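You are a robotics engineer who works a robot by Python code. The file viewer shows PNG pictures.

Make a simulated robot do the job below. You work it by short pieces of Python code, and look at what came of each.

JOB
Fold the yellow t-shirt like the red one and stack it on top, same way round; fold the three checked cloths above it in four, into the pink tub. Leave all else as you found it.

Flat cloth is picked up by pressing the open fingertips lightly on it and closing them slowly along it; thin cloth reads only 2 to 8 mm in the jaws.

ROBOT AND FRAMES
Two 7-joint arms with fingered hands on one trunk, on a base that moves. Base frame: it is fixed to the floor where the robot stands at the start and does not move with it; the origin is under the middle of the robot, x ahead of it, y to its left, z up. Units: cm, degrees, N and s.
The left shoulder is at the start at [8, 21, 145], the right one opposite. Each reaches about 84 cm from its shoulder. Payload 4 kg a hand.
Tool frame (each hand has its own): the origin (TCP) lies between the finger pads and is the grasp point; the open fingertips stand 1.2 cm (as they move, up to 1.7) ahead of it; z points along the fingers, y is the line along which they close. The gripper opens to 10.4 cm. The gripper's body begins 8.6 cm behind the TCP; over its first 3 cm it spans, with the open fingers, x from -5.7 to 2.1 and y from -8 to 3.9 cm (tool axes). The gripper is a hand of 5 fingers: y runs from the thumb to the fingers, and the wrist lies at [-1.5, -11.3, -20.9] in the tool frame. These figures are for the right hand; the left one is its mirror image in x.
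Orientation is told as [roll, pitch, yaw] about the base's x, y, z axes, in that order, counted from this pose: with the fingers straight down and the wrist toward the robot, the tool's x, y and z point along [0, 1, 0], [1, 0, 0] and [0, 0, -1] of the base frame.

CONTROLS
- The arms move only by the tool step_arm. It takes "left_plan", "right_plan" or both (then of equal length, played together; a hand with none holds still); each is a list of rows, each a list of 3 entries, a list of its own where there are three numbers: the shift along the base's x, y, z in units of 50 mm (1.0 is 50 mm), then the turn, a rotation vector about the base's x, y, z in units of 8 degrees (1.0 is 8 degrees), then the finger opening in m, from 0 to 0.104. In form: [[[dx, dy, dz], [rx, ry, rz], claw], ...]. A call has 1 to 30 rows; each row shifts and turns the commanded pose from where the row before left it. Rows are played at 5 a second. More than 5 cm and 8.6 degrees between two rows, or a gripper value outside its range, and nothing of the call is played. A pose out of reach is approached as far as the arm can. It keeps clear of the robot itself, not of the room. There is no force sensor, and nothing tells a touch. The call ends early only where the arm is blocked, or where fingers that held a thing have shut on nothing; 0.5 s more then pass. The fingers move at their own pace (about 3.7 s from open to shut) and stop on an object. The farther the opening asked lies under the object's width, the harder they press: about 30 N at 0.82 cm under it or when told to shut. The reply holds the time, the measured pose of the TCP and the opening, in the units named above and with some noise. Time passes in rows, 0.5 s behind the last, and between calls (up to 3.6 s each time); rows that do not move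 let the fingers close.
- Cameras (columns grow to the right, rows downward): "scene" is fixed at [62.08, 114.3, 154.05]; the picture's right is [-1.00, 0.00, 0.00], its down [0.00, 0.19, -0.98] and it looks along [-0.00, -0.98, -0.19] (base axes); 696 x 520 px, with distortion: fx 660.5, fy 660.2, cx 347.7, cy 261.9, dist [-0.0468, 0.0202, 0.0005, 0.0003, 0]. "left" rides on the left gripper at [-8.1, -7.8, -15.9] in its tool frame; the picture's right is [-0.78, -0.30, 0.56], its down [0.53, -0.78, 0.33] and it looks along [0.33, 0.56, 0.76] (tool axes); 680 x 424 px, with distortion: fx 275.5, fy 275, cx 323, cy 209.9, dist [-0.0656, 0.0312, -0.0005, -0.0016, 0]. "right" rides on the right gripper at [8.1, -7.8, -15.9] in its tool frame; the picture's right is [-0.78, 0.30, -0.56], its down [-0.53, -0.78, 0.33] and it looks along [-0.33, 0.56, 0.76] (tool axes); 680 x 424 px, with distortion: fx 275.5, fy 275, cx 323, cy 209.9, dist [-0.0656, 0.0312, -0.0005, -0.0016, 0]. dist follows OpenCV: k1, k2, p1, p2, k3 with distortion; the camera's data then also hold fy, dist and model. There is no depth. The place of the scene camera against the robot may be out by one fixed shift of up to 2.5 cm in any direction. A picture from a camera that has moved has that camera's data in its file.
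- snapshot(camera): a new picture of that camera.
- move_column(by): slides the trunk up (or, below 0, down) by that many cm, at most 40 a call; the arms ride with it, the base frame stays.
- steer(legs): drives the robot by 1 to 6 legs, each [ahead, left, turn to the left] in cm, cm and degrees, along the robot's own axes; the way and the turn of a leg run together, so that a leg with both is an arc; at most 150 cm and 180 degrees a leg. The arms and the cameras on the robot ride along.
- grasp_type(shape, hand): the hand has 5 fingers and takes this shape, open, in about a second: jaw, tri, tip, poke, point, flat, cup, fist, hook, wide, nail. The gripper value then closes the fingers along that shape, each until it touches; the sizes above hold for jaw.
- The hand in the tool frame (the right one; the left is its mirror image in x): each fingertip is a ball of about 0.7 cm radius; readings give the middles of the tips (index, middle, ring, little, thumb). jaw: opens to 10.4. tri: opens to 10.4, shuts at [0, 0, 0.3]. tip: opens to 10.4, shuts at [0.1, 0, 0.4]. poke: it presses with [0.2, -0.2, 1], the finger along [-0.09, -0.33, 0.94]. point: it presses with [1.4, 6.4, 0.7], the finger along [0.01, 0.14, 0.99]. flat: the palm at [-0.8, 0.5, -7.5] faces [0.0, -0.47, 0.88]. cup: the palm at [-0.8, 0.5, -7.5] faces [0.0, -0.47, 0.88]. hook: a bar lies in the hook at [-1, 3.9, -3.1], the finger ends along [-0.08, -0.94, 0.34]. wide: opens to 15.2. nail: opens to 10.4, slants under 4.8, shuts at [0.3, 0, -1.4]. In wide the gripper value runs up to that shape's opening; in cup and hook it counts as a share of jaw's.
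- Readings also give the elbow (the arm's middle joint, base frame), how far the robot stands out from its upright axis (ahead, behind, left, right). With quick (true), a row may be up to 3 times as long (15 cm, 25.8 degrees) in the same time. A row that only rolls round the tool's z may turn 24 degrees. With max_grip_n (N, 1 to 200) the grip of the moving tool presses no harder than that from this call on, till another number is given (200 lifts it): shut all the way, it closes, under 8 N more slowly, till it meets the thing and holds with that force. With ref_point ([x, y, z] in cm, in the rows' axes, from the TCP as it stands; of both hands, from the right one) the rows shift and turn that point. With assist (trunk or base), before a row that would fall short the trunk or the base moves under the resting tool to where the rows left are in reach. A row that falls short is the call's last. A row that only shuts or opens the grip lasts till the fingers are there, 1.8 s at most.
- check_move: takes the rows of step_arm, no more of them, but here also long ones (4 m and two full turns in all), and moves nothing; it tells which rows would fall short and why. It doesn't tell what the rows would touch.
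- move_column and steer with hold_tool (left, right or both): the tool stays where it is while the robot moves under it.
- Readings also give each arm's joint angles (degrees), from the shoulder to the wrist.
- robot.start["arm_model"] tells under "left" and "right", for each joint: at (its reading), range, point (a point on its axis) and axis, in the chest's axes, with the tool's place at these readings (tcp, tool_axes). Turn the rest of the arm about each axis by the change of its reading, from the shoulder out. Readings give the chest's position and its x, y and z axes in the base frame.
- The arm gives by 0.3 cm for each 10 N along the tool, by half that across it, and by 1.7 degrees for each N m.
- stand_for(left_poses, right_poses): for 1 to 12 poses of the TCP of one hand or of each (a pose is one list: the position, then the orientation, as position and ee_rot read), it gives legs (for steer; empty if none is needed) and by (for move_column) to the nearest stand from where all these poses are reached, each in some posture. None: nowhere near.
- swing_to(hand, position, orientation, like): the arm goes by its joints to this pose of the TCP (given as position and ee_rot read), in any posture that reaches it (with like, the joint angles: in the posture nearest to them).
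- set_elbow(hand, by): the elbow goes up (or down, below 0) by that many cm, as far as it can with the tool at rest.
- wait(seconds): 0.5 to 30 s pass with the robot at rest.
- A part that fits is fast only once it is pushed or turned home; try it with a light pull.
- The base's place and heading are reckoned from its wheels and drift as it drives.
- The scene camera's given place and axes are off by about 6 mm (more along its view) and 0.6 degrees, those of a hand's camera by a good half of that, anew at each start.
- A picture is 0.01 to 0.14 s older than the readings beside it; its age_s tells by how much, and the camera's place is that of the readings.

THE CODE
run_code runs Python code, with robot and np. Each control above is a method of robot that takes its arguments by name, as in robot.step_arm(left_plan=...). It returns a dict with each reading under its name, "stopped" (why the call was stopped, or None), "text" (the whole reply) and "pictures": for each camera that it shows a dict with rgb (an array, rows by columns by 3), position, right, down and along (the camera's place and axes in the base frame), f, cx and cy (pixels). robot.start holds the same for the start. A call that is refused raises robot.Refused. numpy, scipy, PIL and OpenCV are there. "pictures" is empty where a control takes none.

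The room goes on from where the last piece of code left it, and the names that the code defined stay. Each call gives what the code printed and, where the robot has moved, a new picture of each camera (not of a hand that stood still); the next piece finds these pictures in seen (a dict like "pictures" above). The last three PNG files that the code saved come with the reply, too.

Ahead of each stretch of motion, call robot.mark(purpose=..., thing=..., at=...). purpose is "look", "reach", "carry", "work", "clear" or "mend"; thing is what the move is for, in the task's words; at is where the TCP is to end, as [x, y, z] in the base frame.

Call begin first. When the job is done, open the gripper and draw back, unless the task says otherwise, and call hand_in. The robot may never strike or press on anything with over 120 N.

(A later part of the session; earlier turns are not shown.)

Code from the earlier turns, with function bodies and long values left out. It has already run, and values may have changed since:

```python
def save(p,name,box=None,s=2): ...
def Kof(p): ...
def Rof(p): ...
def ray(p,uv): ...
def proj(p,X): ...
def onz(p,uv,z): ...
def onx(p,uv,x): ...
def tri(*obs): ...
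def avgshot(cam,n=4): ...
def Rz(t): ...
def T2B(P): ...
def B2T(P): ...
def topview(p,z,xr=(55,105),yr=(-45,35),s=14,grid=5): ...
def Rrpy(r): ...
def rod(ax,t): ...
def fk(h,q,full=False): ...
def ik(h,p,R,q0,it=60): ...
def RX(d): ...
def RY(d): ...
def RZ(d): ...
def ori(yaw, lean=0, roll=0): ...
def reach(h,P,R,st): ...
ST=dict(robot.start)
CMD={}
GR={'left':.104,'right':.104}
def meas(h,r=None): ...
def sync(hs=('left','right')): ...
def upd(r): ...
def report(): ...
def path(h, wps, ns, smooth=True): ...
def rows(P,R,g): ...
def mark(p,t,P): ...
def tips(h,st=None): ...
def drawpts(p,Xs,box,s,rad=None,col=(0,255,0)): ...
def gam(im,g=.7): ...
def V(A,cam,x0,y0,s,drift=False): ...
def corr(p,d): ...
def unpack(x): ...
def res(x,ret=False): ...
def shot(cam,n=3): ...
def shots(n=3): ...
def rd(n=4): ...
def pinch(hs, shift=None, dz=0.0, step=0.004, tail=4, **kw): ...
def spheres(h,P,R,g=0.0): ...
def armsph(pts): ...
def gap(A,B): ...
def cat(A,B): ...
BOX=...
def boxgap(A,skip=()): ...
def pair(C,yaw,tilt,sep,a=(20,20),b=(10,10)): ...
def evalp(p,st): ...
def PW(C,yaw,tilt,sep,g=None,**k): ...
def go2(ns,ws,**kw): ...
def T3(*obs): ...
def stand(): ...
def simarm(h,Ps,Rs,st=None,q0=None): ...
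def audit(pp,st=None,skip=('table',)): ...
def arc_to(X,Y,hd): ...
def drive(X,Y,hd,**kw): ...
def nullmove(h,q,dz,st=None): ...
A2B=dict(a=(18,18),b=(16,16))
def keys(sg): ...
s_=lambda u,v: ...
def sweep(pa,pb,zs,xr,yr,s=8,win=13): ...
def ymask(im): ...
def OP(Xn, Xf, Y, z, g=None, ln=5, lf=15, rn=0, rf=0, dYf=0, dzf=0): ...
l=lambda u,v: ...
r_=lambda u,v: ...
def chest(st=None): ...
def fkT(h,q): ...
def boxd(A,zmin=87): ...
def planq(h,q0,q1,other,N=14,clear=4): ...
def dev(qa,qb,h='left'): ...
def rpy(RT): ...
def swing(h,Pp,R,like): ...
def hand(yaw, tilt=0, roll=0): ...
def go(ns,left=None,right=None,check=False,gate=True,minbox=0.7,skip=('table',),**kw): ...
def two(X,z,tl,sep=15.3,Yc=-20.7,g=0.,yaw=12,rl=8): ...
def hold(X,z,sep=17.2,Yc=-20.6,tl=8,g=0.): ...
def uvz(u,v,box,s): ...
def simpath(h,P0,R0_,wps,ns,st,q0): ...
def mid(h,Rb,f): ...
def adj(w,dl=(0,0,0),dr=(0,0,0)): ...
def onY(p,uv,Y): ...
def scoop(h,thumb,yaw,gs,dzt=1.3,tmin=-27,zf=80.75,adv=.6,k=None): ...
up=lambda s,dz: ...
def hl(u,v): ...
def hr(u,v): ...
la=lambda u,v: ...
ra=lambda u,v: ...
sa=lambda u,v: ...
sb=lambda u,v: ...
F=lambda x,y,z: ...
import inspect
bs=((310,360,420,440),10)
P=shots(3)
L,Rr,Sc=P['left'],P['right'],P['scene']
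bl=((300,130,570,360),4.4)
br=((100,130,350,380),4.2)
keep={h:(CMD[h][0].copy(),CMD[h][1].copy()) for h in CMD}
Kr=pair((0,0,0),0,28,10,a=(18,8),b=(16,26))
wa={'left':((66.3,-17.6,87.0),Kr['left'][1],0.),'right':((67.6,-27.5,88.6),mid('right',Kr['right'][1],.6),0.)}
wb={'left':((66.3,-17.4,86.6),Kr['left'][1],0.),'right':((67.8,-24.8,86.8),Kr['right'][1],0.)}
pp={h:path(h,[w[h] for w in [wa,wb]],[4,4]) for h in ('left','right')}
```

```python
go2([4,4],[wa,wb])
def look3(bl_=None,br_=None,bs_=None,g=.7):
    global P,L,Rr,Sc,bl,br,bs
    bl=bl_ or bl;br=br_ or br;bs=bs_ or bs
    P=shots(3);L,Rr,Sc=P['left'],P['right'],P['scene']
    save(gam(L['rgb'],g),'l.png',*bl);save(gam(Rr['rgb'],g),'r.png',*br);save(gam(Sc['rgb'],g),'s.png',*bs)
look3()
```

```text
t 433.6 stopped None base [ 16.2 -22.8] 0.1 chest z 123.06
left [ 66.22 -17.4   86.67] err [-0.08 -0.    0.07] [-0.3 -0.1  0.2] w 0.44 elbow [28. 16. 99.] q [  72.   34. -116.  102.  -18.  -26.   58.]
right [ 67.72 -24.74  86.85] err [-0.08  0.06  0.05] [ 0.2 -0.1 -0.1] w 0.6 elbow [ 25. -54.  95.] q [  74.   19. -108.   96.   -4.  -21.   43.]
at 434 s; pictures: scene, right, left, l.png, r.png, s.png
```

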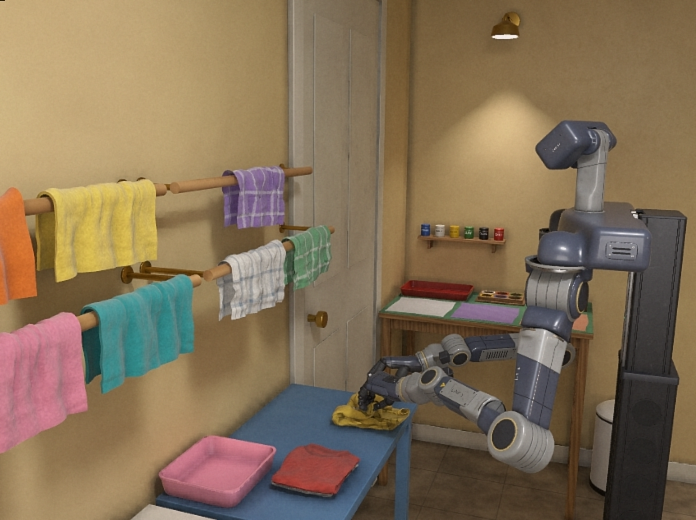

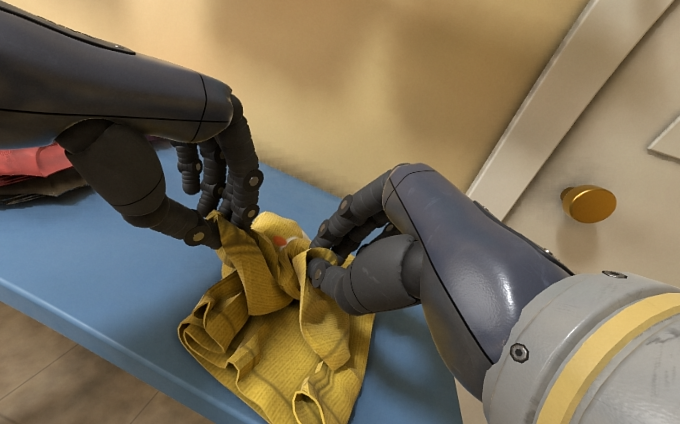

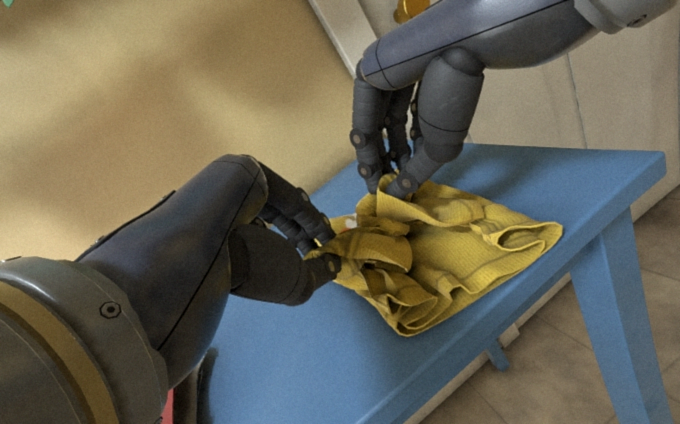

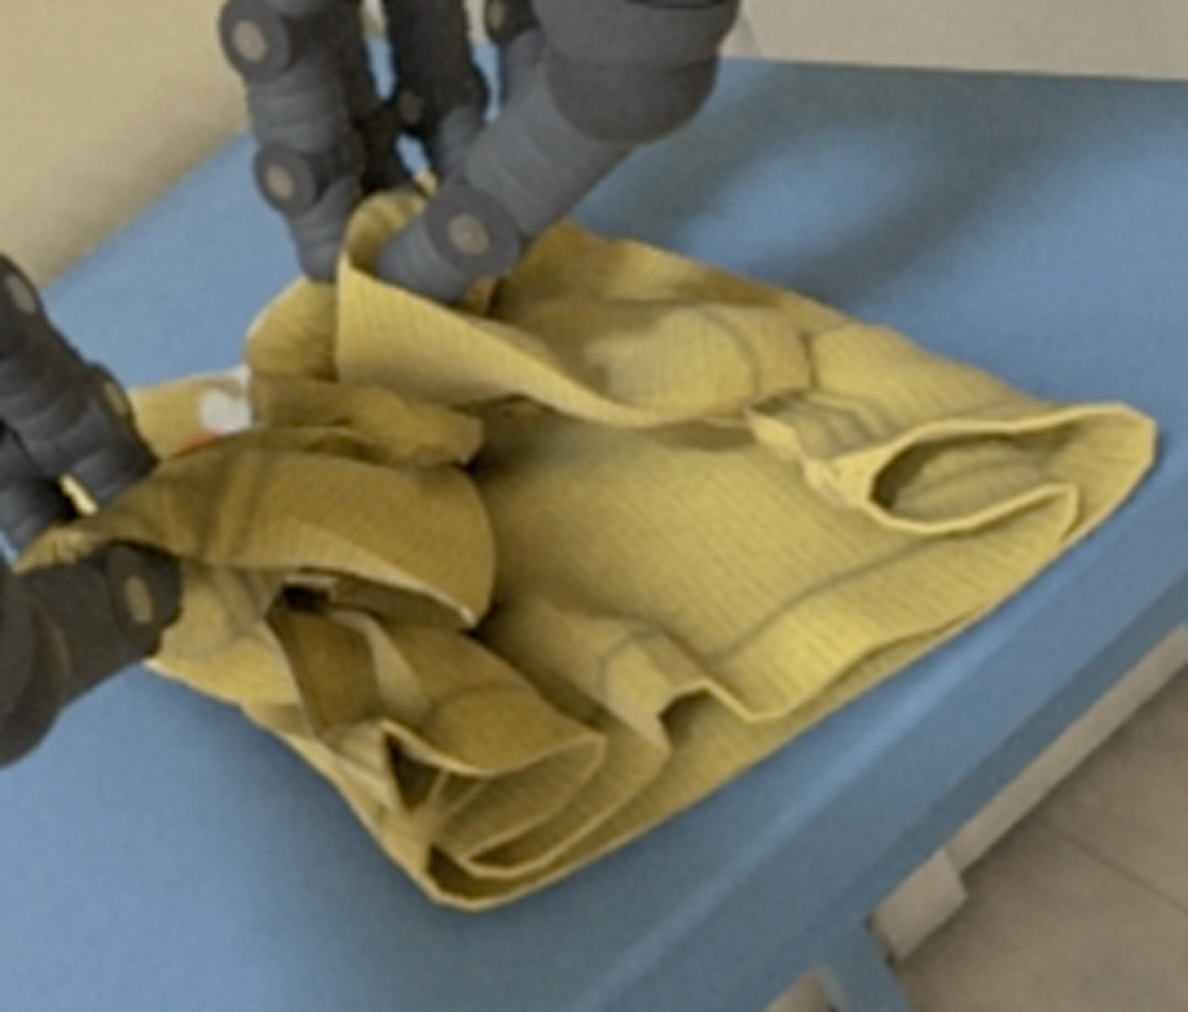

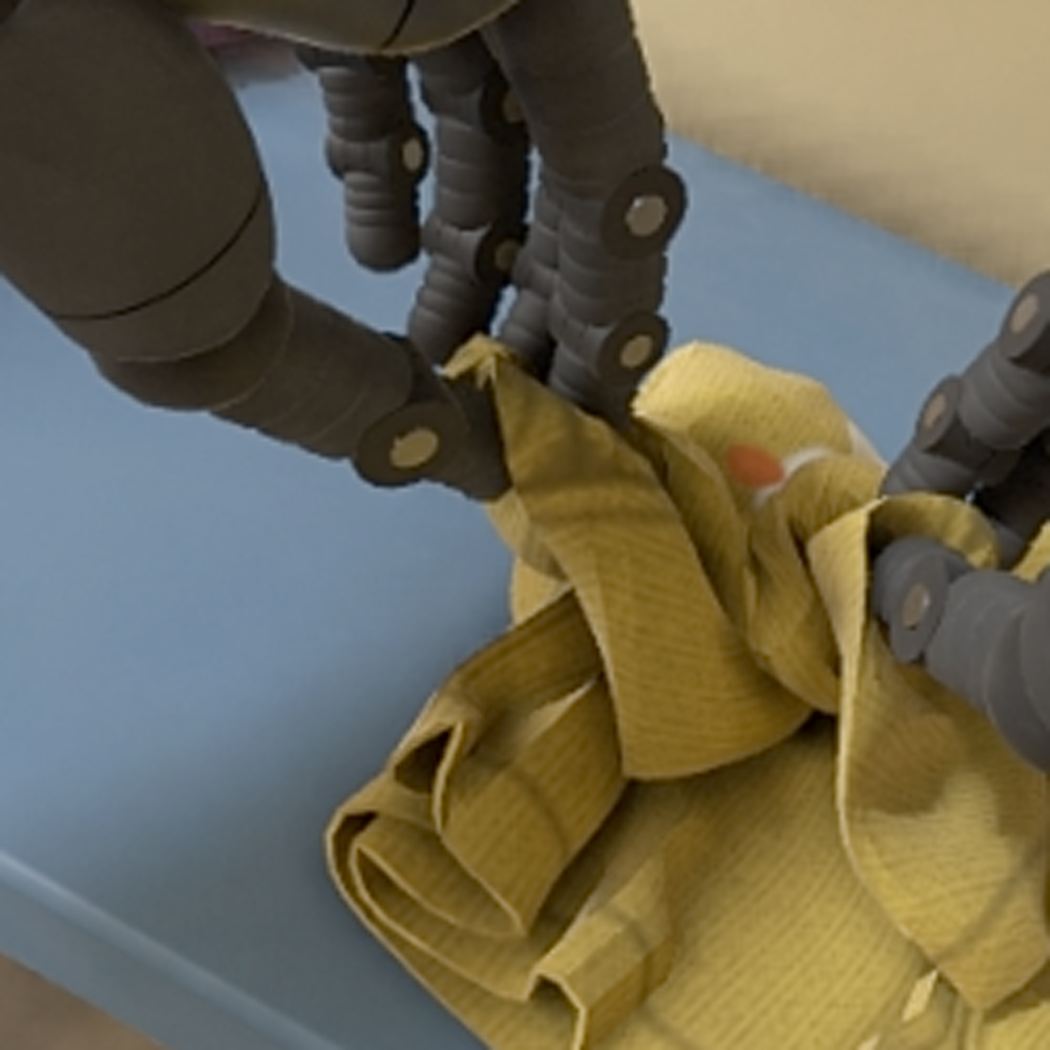

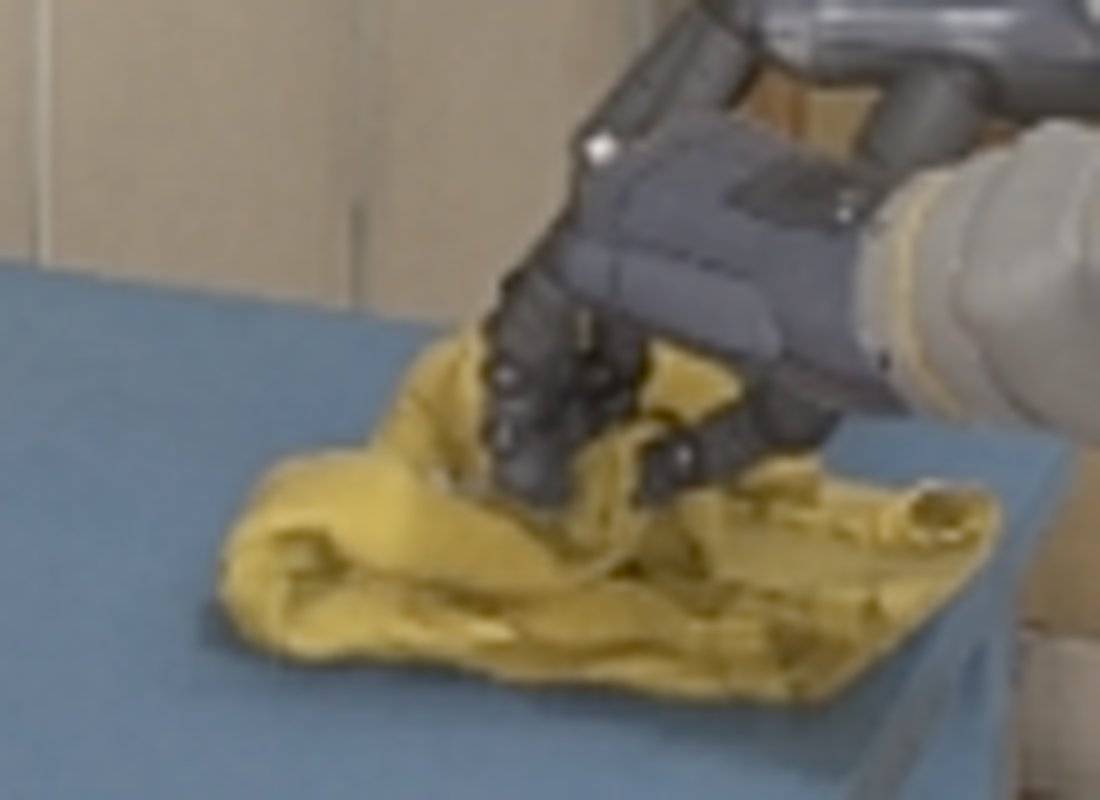

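```python
K2=pair((0,0,0),0,32,10,**A2B)
wc={'left':((66.0,-17.4,86.2),None,0.),'right':((67.2,-25.6,84.9),mid('right',K2['right'][1],.3),0.)}
wd={'left':((65.0,-17.5,85.8),mid('left',K2['left'][1],.6),0.),'right':((65.6,-28.8,84.6),mid('right',K2['right'][1],.7),0.)}
we={'left':((63.6,-17.7,85.4),K2['left'][1],0.),'right':((63.9,-30.6,84.8),K2['right'][1],0.)}
go2([3,4,4],[wc,wd,we])
look3()
```

```text
t 436.4 stopped None base [ 16.2 -22.8] 0.1 chest z 123.09
left [ 63.56 -17.73  85.46] err [-0.04 -0.03  0.06] [-0.3 -0.  -0.2] w 0.44 elbow [23. 13. 97.] q [  89.   28. -130.  102.  -33.  -20.   61.]
right [ 63.82 -30.61  84.82] err [-0.08 -0.01  0.02] [0.  0.1 0. ] w 0.6 elbow [ 21. -59.  97.] q [  98.   28. -132.  102.  -21.  -14.   47.]
at 444 s; pictures: scene, right, left, l.png, r.png, s.png
```

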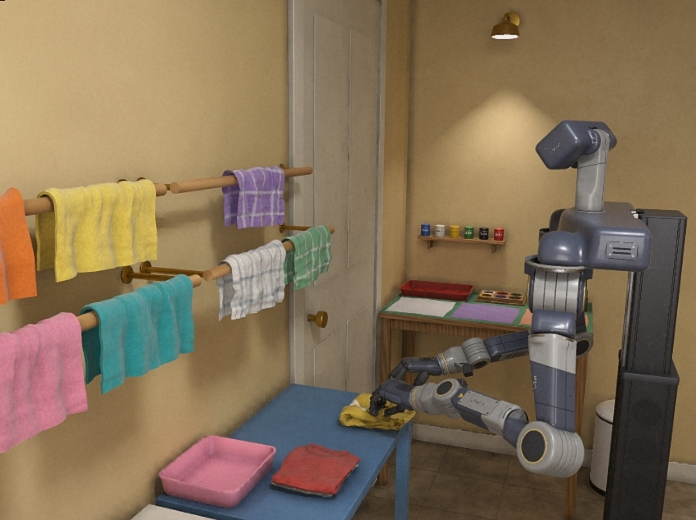

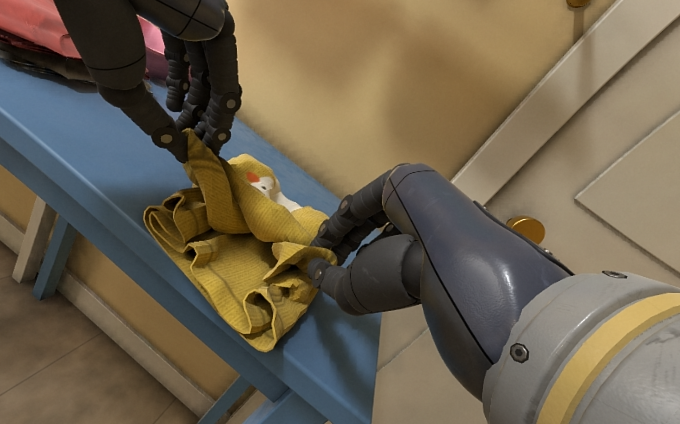

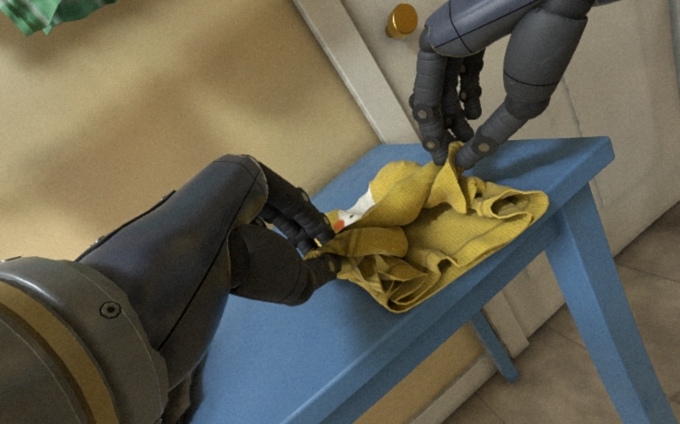

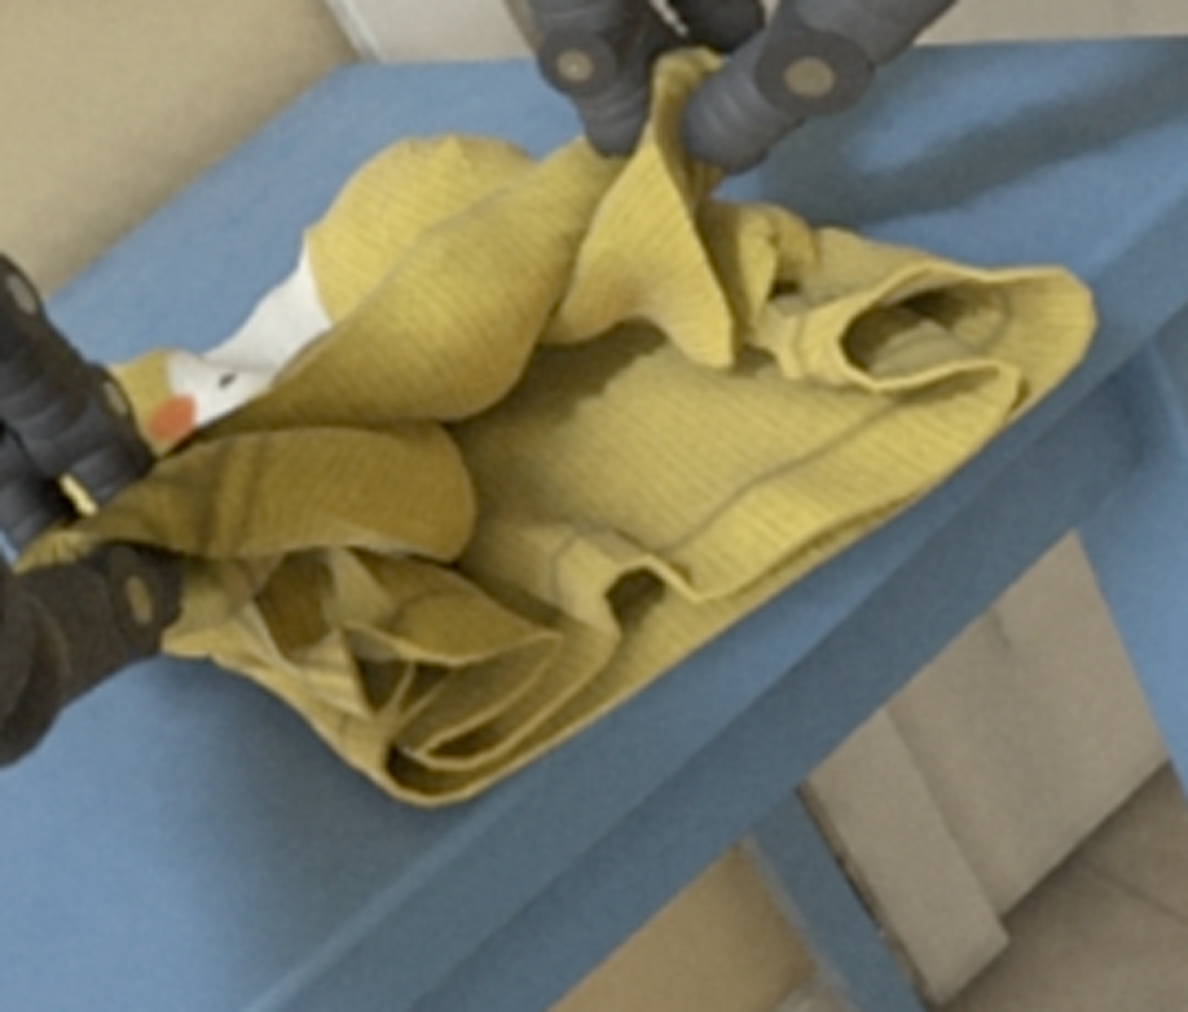

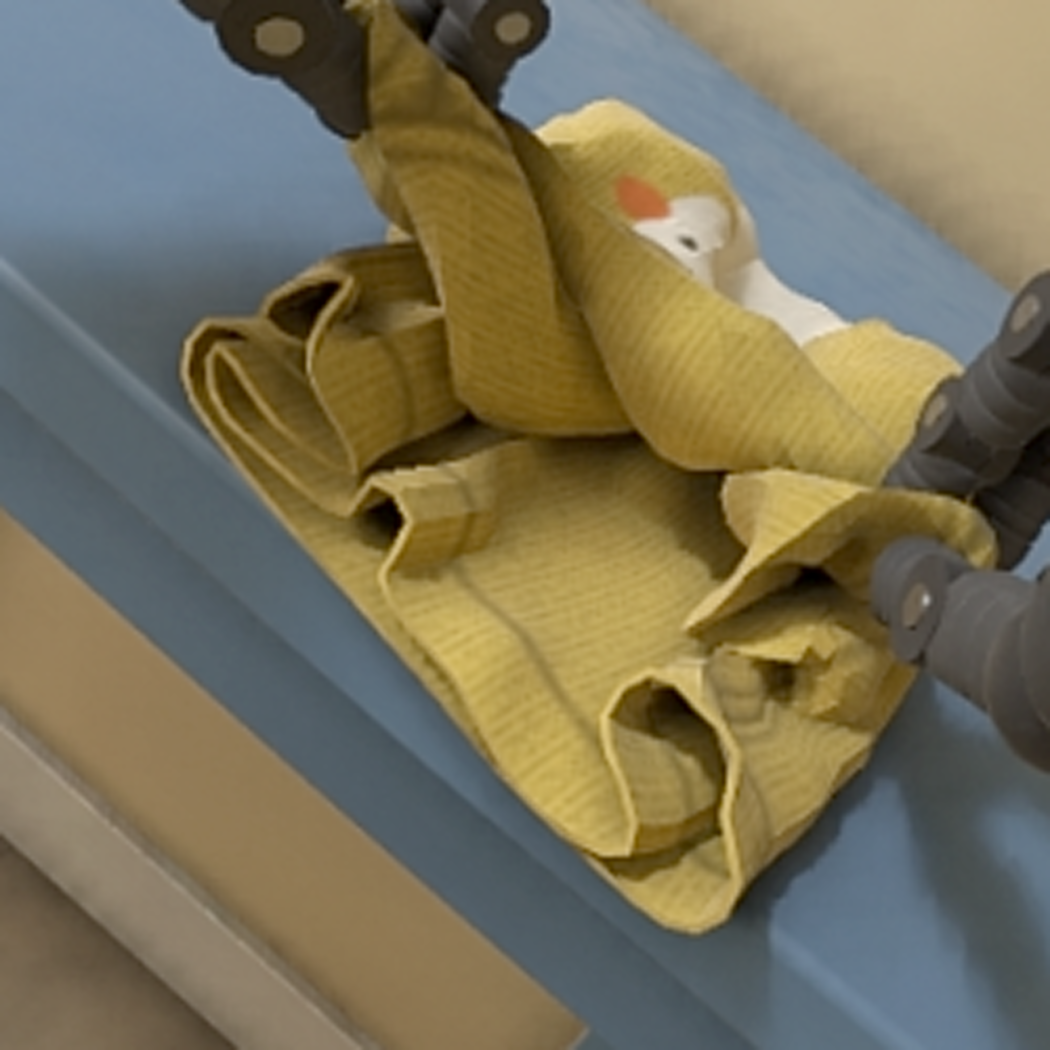

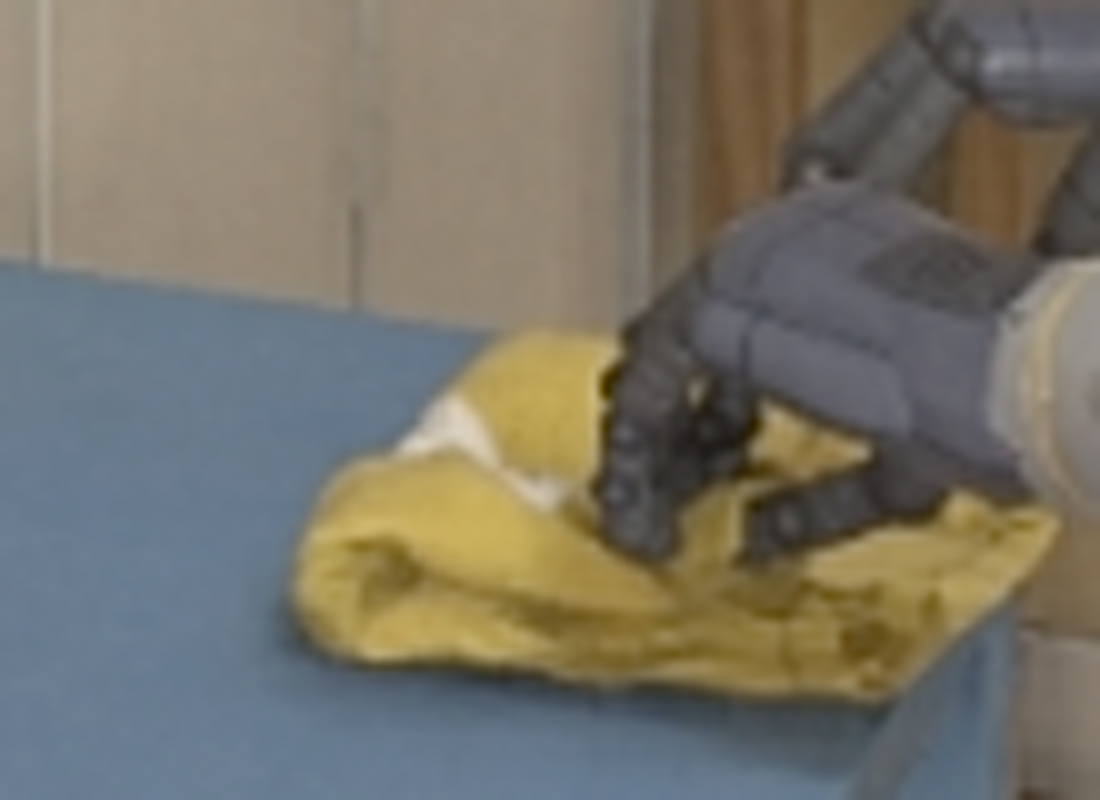

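```python
tv=[topview(p,80.4,(54,84),(-38,-10),22,2) for p in (L,Rr)]
save(gam(np.hstack(tv),.8),'tv.png',None,1)
for n,a,b in [('hem +Y',(425,805),(185,370)),('hem -Y',(1092,325),(700,930)),('ridge',(650,565),(385,490)),('beak',(172,418),(642,197)),('eye',(226,379),(686,242)),('collar',(420,235),(775,322))]:
    print(n,T3((L,uvz(*a,*bl)),(Rr,uvz(*b,*br))))
print(B2T(onz(Sc,uvz(297,590,*bs),81.8)))
```

```text
hem +Y (array([ 60.2, -19. ,  80.4]), [0.02, 0.02])
hem -Y (array([ 58.6, -31.1,  80.5]), [0.01, 0.01])
ridge (array([ 59.1, -23.6,  82.2]), [0.08, 0.08])
beak (array([ 70. , -20.4,  83.8]), [0.04, 0.04])
eye (array([ 70. , -21.9,  83.7]), [0.0, 0.0])
collar (array([ 65.4, -25.7,  85.5]), [0.03, 0.03])
[ 75.57752739 -17.15145689  81.8       ]
at 444 s; pictures: tv.png
```

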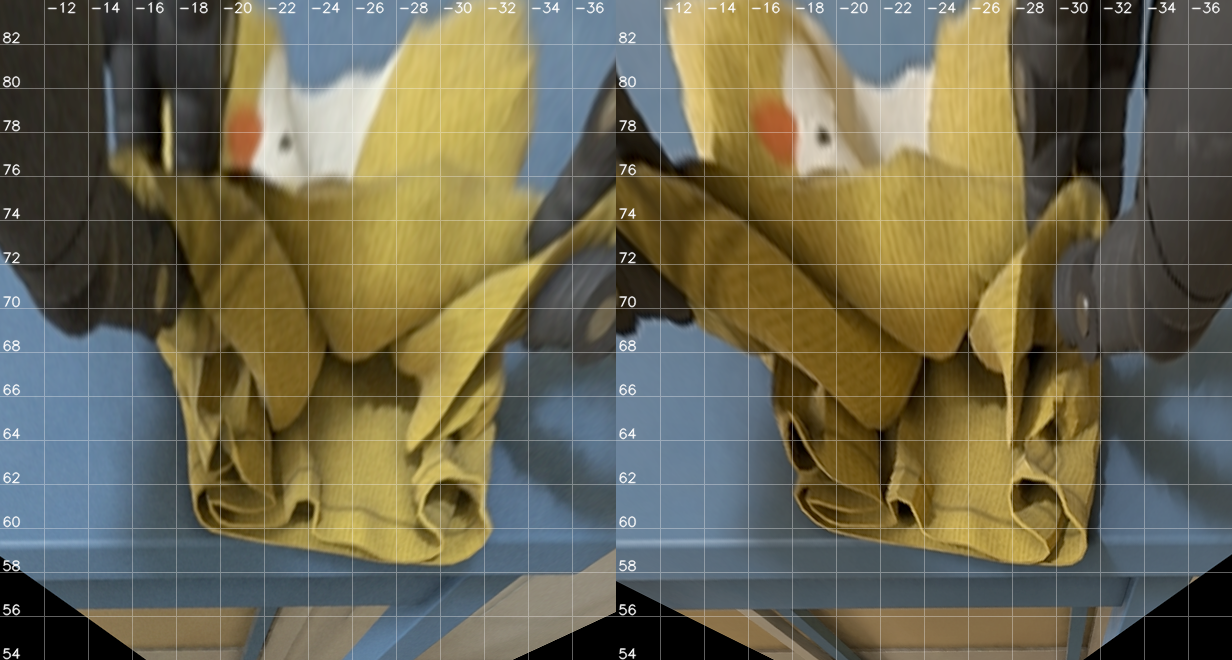

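```python
wf={'left':((60.6,-18.2,85.3),None,0.),'right':((61.0,-31.0,84.9),None,0.)}
go2([1],[wf])
look3()
tv=[topview(p,80.4,(54,84),(-38,-10),22,2) for p in (L,Rr)]
save(gam(np.hstack(tv),.8),'tv.png',None,1)
```

```text
t 450.4 stopped None base [ 16.2 -22.8] 0.1 chest z 123.08
left [ 60.63 -18.29  85.34] err [ 0.03 -0.09  0.04] [-0.3 -0.  -0.1] w 0.44 elbow [22. 14. 98.] q [  95.   30. -140.  106.  -44.  -23.   72.]
right [ 61.01 -31.01  84.9 ] err [ 0.01 -0.01  0.  ] [0.  0.1 0. ] w 0.52 elbow [ 18. -60.  98.] q [ 107.   31. -141.  106.  -31.  -14.   56.]
at 451 s; pictures: scene, right, left, r.png, s.png, tv.png
```

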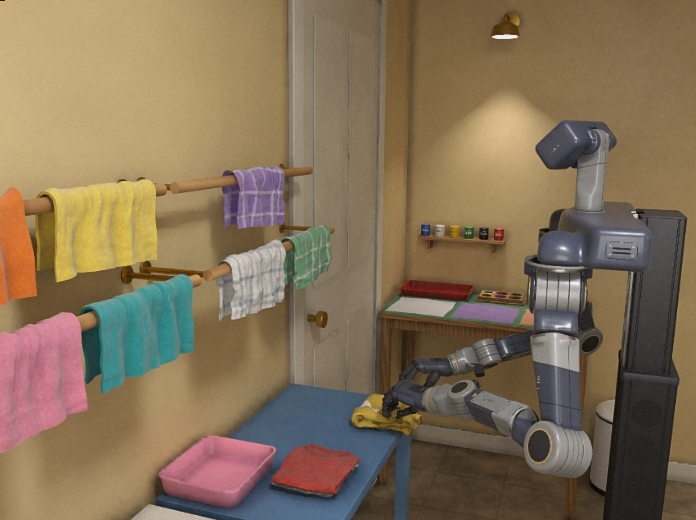

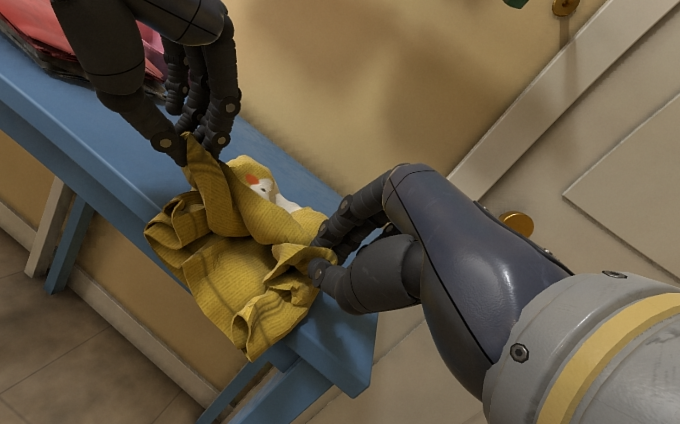

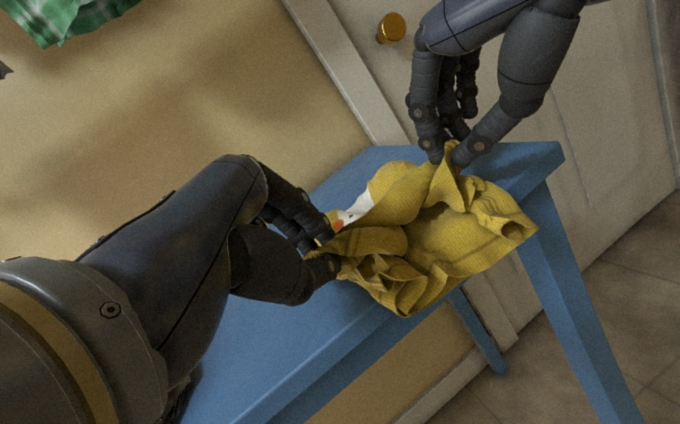

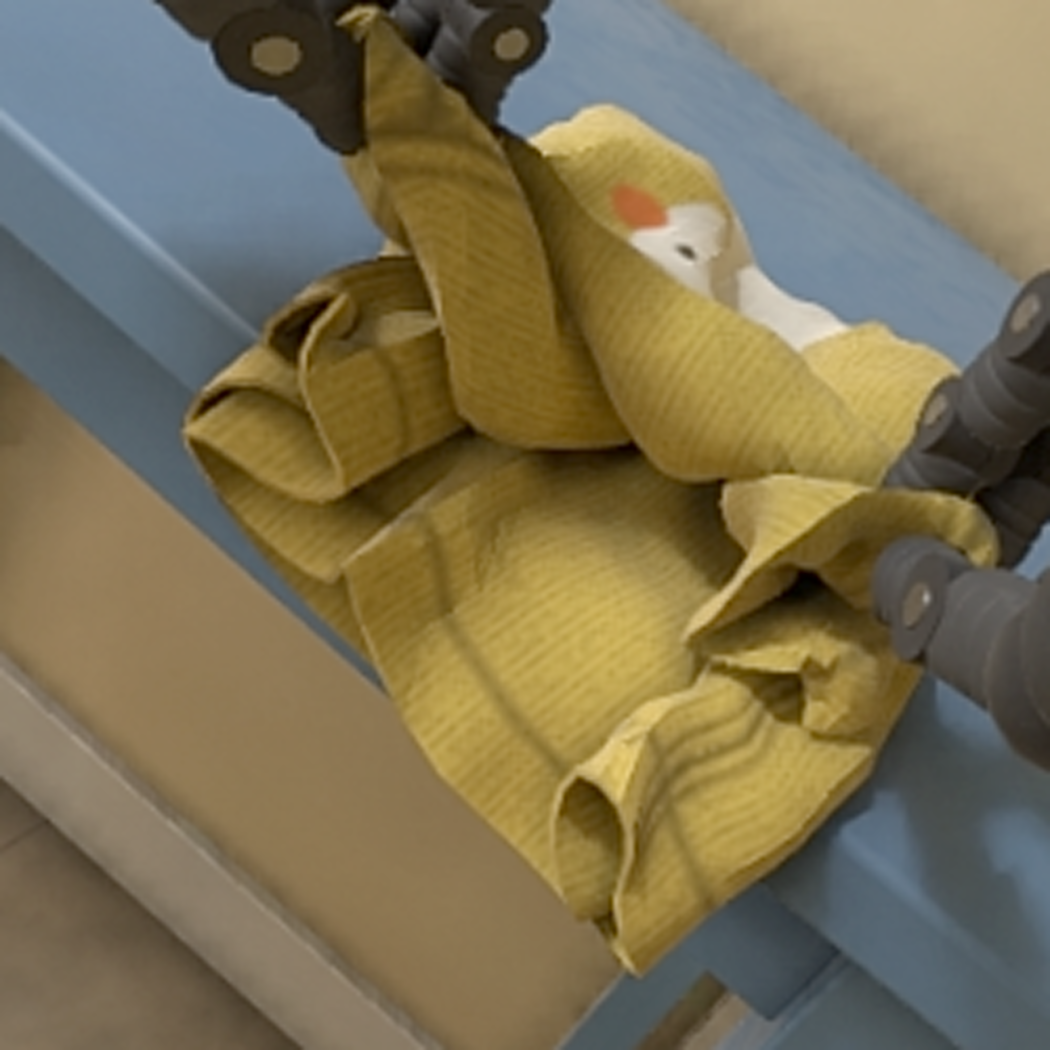

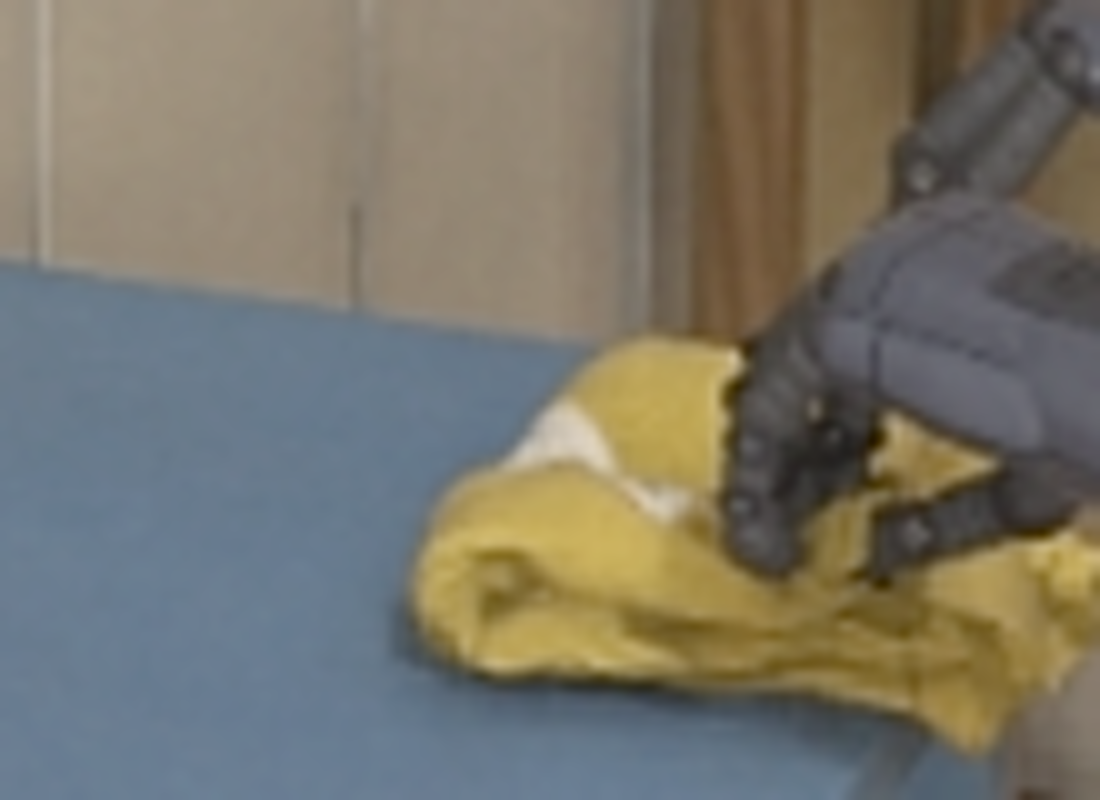

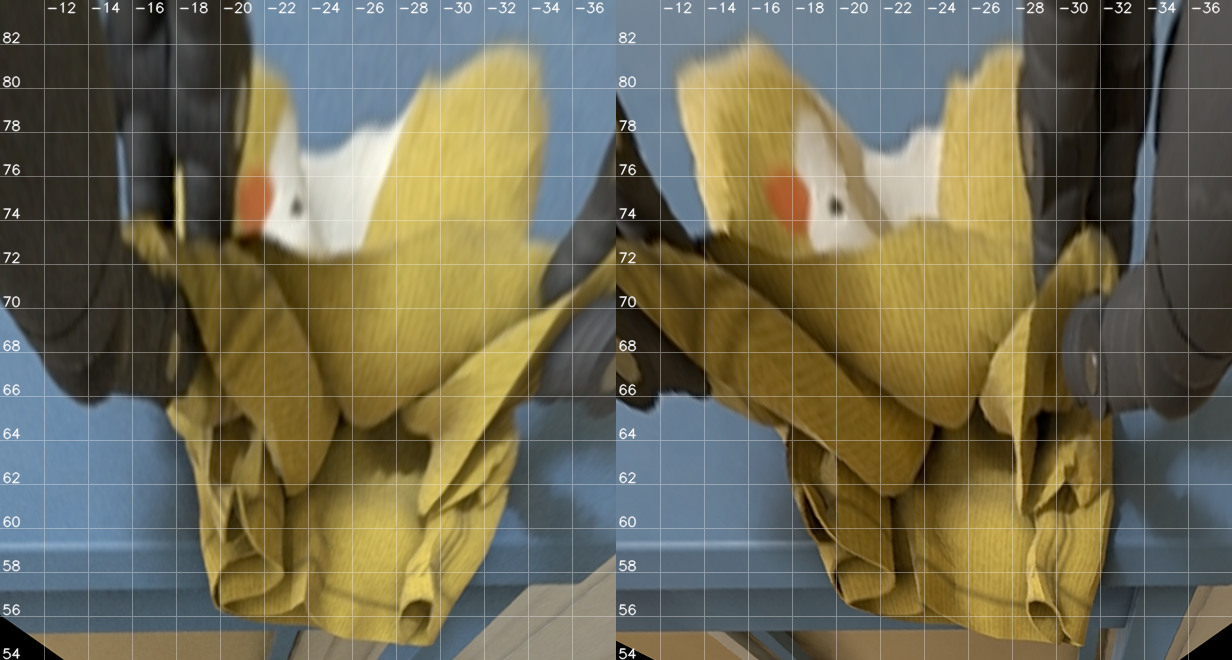

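```python
save(gam(L['rgb'],.7),'l.png',*bl)
print(BOX)
print(ST['right_fingertips'],ST['left_fingertips'])
```

```text
{'white': ((83.2, -1.5, 115.5), (88, 21.5, 131)), 'green': ((83.4, -31, 116.3), (88, -8, 131)), 'purple': ((89.3, -15.5, 131), (94, 7.2, 147)), 'rail': ((84, -37, 126), (87, 26, 129.5)), 'uprail': ((90, -37, 142), (93, 26, 145.5)), 'wall': ((98.5, -200, 0), (120, 200, 250)), 'tub': ((80.4, 7.4, 80), (99, 28.1, 84.5)), 'table': ((60, -39.5, 60), (99, 90, 80)), 'teal': ((83.3, 33, 112), (88, 62, 131))}
[[0.67, 1.03, 0.38], [-1.03, 0.97, 0.41], [-2.69, 0.55, -0.05], [-4.2, 0.65, -1.16], [0.11, -0.47, 0.13]] [[-0.51, 0.96, 0.39], [1.15, 0.89, 0.36], [2.66, 0.43, -0.04], [4.26, 0.56, -1.18], [-0.11, -0.51, 0.21]]
at 451 s; pictures: l.png
```

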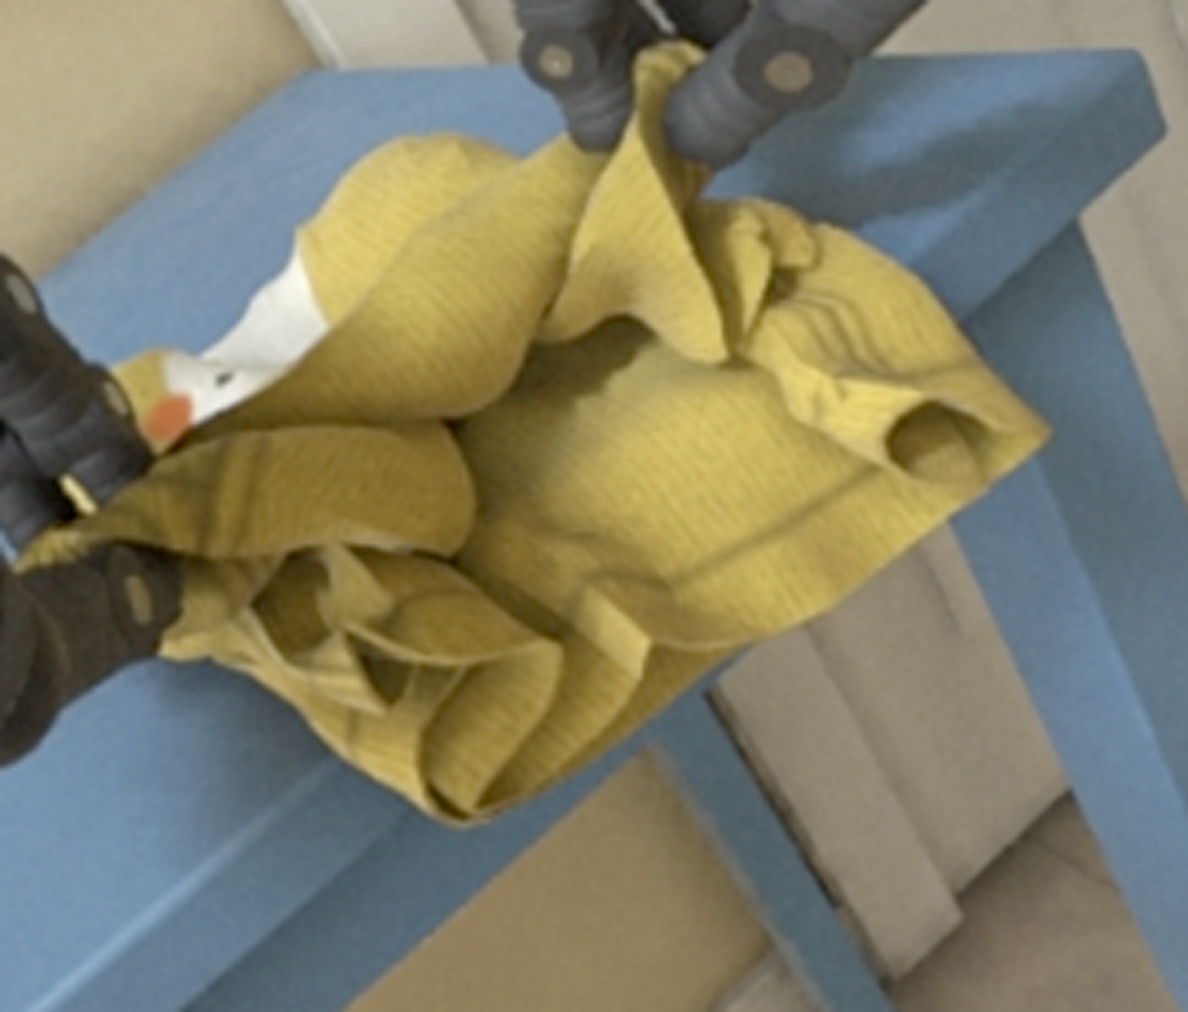

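```python
for n,a,b in [('hem +Y',(470,822),(185,430)),('hem -Y',(1050,433),(637,975)),('ridge',(643,648),(345,567)),('ridge2',(638,680),(335,582)),('mid',(825,613),(440,775)),('flap',(558,648),(342,490)),('collar',(410,230),(775,328)),('Rsleeve',(725,360),(690,645))]:
    print(n,T3((L,uvz(*a,*bl)),(Rr,uvz(*b,*br))))
# table edge lines: intersect planes from both cameras
def line2(p1,a1,b1,p2,a2,b2):
    N=[];D=[]
    for p,a,b in ((p1,a1,b1),(p2,a2,b2)):
        o,d1=ray(p,a);_,d2=ray(p,b);n=np.cross(d1,d2);n/=np.linalg.norm(n);N.append(B2T(n));D.append(B2T(n)@B2T(o))
    return N,D
for nm,p,pts,bb in [('L top',L,[(60,985),(330,765)],bl),('L bot',L,[(190,1005),(400,835)],bl),('R top',Rr,[(20,130),(250,335)],br),('R bot',Rr,[(20,245),(185,400)],br)]:
    for z in (79.7,78,77):
        print(nm,z,[B2T(onz(p,uvz(*u,*bb),z)).round(1)[:2].tolist() for u in pts])
```

```text
hem +Y (array([ 57.2, -20. ,  79.7]), [0.09, 0.09])
hem -Y (array([ 56.7, -31.4,  78.1]), [0.03, 0.03])
ridge (array([ 57. , -23.8,  80.1]), [0.0, 0.0])
ridge2 (array([ 57.4, -23.5,  79.3]), [0.01, 0.01])
mid (array([ 57.3, -26.8,  77.7]), [0.01, 0.01])
flap (array([ 57.6, -22.8,  80.7]), [0.01, 0.01])
collar (array([ 62.5, -26.1,  85.6]), [0.02, 0.02])
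Rsleeve (array([ 59.6, -28.6,  81.2]), [0.04, 0.04])
L top 79.7 [[60.1, -12.9], [60.0, -18.9]]
L top 78 [[62.2, -12.2], [62.1, -18.9]]
L top 77 [[63.4, -11.8], [63.3, -18.9]]
L bot 79.7 [[57.9, -14.8], [57.7, -19.1]]
L bot 78 [[59.6, -14.4], [59.5, -19.1]]
L bot 77 [[60.7, -14.1], [60.5, -19.1]]
R top 79.7 [[60.1, -12.0], [60.0, -18.4]]
R top 78 [[62.1, -9.8], [62.0, -17.0]]
R top 77 [[63.3, -8.6], [63.2, -16.2]]
R bot 79.7 [[57.9, -15.1], [57.8, -19.4]]
R bot 78 [[59.6, -13.4], [59.5, -18.1]]
R bot 77 [[60.7, -12.3], [60.5, -17.4]]
at 451 s; pictures: none, as the robot has not moved
```

```python
def tipsT(h,P,R,g):
    s=1 if h=='right' else -1
    Lt=np.array([[.6*s,g/2+.7,.35],[-1.1*s,g/2+.7,.4],[-2.75*s,g/2+.8,0],[-4.25*s,g/2+.8,-1.5],[0,-(g/2+.8),.25]])
    return np.array(P)+Lt@R.T
def FT(h,F,Th,Yth,k,yaw=0):
    # finger point F=(X,z), thumb Th=(X,z), thumb at Y=Yth
    s=1 if h=='right' else -1
    from scipy.optimize import least_squares
    def mk(x):
        R=pair((0,0,0),yaw,x[0],10,**k)[h][1];t=tipsT(h,(0,0,0),R,x[1]);return R,t
    def res(x):
        R,t=mk(x);d=(t[0]+t[1])/2-t[4];return [d[0]-(F[0]-Th[0]),d[2]-(F[1]-Th[1])]
    x=least_squares(res,[20,3]).x;R,t=mk(x)
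    P=np.array([Th[0],Yth,Th[1]])-t[4]
    return (P,R,max(0,x[1])/100),x,t+P
KU=dict(a=(9,9),b=(21,21))
wA={'left':((60.9,-18.2,83.7),None,0.),'right':((61.1,-31.1,83.4),None,0.)}
seq=[wA]
for F,Th,Yl,Yr,k in [((62.0,84.2),(59.4,82.9),-18.0,-31.3,A2B),((62.4,84.5),(57.6,82.6),-18.2,-31.2,dict(a=(14,14),b=(18,18))),((62.7,84.3),(54.6,80.0),-19.2,-30.6,KU)]:
    w={}
    for h,Y in (('left',Yl),('right',Yr)):
        w[h],x,t=FT(h,F,Th,Y,k);print(h,x.round(1),w[h][0].round(1),t.round(1).tolist())
    seq.append(w)
pp={h:path(h,[w[h] for w in seq],[3,4,4,6]) for h in ('left','right')}
S=audit(pp)
# later part
for F,Th in [((62.7,82.3),(56.3,76.4)),((62.7,82.0),(58.6,77.4)),((62.7,81.7),(58.7,81.0)),((62.7,81.7),(61.0,80.95))]:
    w={}
    for h,Y in (('left',-20.3),('right',-30.2)):
        w[h],x,t=FT(h,F,Th,Y,KU);print(h,x.round(1),w[h][0].round(1),t.round(1).tolist())
    seq.append(w)
pp={h:path(h,[w[h] for w in seq],[3,4,4,6,6,4,8,4]) for h in ('left','right')}
S=audit(pp)
```

```text
left [25.2  1.5] [ 60.6 -18.4  83.9] [[61.7, -19.5, 84.3], [62.3, -17.9, 84.1], [62.9, -16.3, 84.3], [62.9, -14.5, 85.5], [59.4, -18.0, 82.9]]
right [25.2  1.5] [ 60.6 -30.9  83.9] [[61.7, -29.8, 84.3], [62.3, -31.4, 84.1], [62.9, -33.0, 84.3], [62.9, -34.8, 85.5], [59.4, -31.3, 82.9]]
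left [19.4  3.8] [ 59.9 -18.7  83.9] [[62.1, -20.0, 84.7], [62.7, -18.4, 84.3], [63.2, -16.8, 84.4], [63.2, -15.0, 85.4], [57.6, -18.2, 82.6]]
right [19.4  3.8] [ 59.9 -30.7  83.9] [[62.1, -29.4, 84.7], [62.7, -31.0, 84.3], [63.2, -32.6, 84.4], [63.2, -34.4, 85.4], [57.6, -31.2, 82.6]]
left [26.   7.7] [ 58.5 -19.8  82.5] [[62.4, -21.1, 84.5], [63.0, -19.6, 84.1], [63.4, -17.9, 84.0], [63.2, -16.0, 84.9], [54.6, -19.2, 80.0]]
right [26.   7.7] [ 58.5 -30.   82.5] [[62.4, -28.7, 84.5], [63.0, -30.2, 84.1], [63.4, -31.9, 84.0], [63.2, -33.8, 84.9], [54.6, -30.6, 80.0]]
left ik err 0.00 margin 9 box (np.float64(27.3), 'tub') arm-table (np.float64(20.7), 'table') q [  74.   38. -138.  103.  -48.  -38.  103.]
right ik err 0.00 margin 5 box (np.float64(32.7), 'green') arm-table (np.float64(21.1), 'table') q [  83.   43. -141.  105.  -51.  -31.  105.]
arms gap 3.8
left [40.8  7.3] [ 59.3 -20.9  79.6] [[62.4, -22.2, 82.5], [63.0, -20.6, 82.1], [63.4, -19.0, 82.2], [63.0, -17.0, 83.0], [56.3, -20.3, 76.4]]
right [40.8  7.3] [ 59.3 -29.6  79.6] [[62.4, -28.3, 82.5], [63.0, -29.9, 82.1], [63.4, -31.5, 82.2], [63.0, -33.5, 83.0], [56.3, -30.2, 76.4]]
left [47.   4.7] [ 60.4 -20.7  80. ] [[62.4, -21.8, 82.1], [63.0, -20.2, 81.9], [63.4, -18.6, 82.0], [62.9, -16.7, 82.8], [58.6, -20.3, 77.4]]
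right [47.   4.7] [ 60.4 -29.8  80. ] [[62.4, -28.7, 82.1], [63.0, -30.3, 81.9], [63.4, -31.9, 82.0], [62.9, -33.8, 82.8], [58.6, -30.2, 77.4]]
left [9.6 2.6] [ 60.7 -20.5  81.7] [[62.5, -21.5, 82.0], [62.9, -19.9, 81.4], [63.3, -18.3, 81.3], [63.4, -16.4, 82.2], [58.7, -20.3, 81.0]]
right [9.6 2.6] [ 60.7 -30.   81.7] [[62.5, -29.0, 82.0], [62.9, -30.6, 81.4], [63.3, -32.2, 81.3], [63.4, -34.1, 82.2], [58.7, -30.2, 81.0]]
left [27.   0.3] [ 61.7 -20.4  81.6] [[62.4, -21.2, 81.9], [63.0, -19.6, 81.5], [63.4, -18.0, 81.5], [63.2, -16.0, 82.3], [61.0, -20.3, 81.0]]
right [27.   0.3] [ 61.7 -30.1  81.6] [[62.4, -29.3, 81.9], [63.0, -30.9, 81.5], [63.4, -32.5, 81.5], [63.2, -34.5, 82.3], [61.0, -30.2, 81.0]]
left ik err 0.00 margin 4 box (np.float64(27.1), 'tub') arm-table (np.float64(18.4), 'table') q [  70.   35. -130.   97.  -47.  -33.  100.]
right ik err 0.26 margin 0 box (np.float64(32.7), 'green') arm-table (np.float64(18.9), 'table') q [  81.   39. -134.   99.  -50.  -25.  102.]
arms gap 2.4
at 451 s; pictures: none, as the robot has not moved
```

```python
go2([3,4,4,6],seq[:4])
look3((290,100,600,380),(70,100,380,400),(335,375,435,445))
tv=[topview(p,82,(52,82),(-38,-10),22,2) for p in (L,Rr)]
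save(gam(np.hstack(tv),.8),'tv.png',None,1)
save(gam(L['rgb'],.7),'l.png',*bl) if 0 else None
```

```text
t 454.5 stopped None base [ 16.2 -22.8] 0.1 chest z 123.03
left [ 58.49 -19.76  82.5 ] err [-0.03  0.04  0.03] [-0.  -0.1  0.3] w 7.59 elbow [23. 15. 98.] q [  90.   31. -143.  104.  -46.  -30.   89.]
right [ 58.45 -30.07  82.5 ] err [-0.08 -0.06  0.03] [-0.1  0.1  0.1] w 7.49 elbow [ 20. -62.  99.] q [ 101.   35. -145.  105.  -42.  -21.   84.]
Traceback (most recent call last):
  File "code175", line 2, in <module>
    look3((290,100,600,380),(70,100,380,400),(335,375,435,445))
    ~~~~~^^^^^^^^^^^^^^^^^^^^^^^^^^^^^^^^^^^^^^^^^^^^^^^^^^^^^^
  File "code168", line 6, in look3
    save(gam(L['rgb'],g),'l.png',*bl);save(gam(Rr['rgb'],g),'r.png',*br);save(gam(Sc['rgb'],g),'s.png',*bs)
    ~~~~^^^^^^^^^^^^^^^^^^^^^^^^^^^^^
TypeError: save() takes from 2 to 4 positional arguments but 6 were given
at 455 s; pictures: scene, right, left
```

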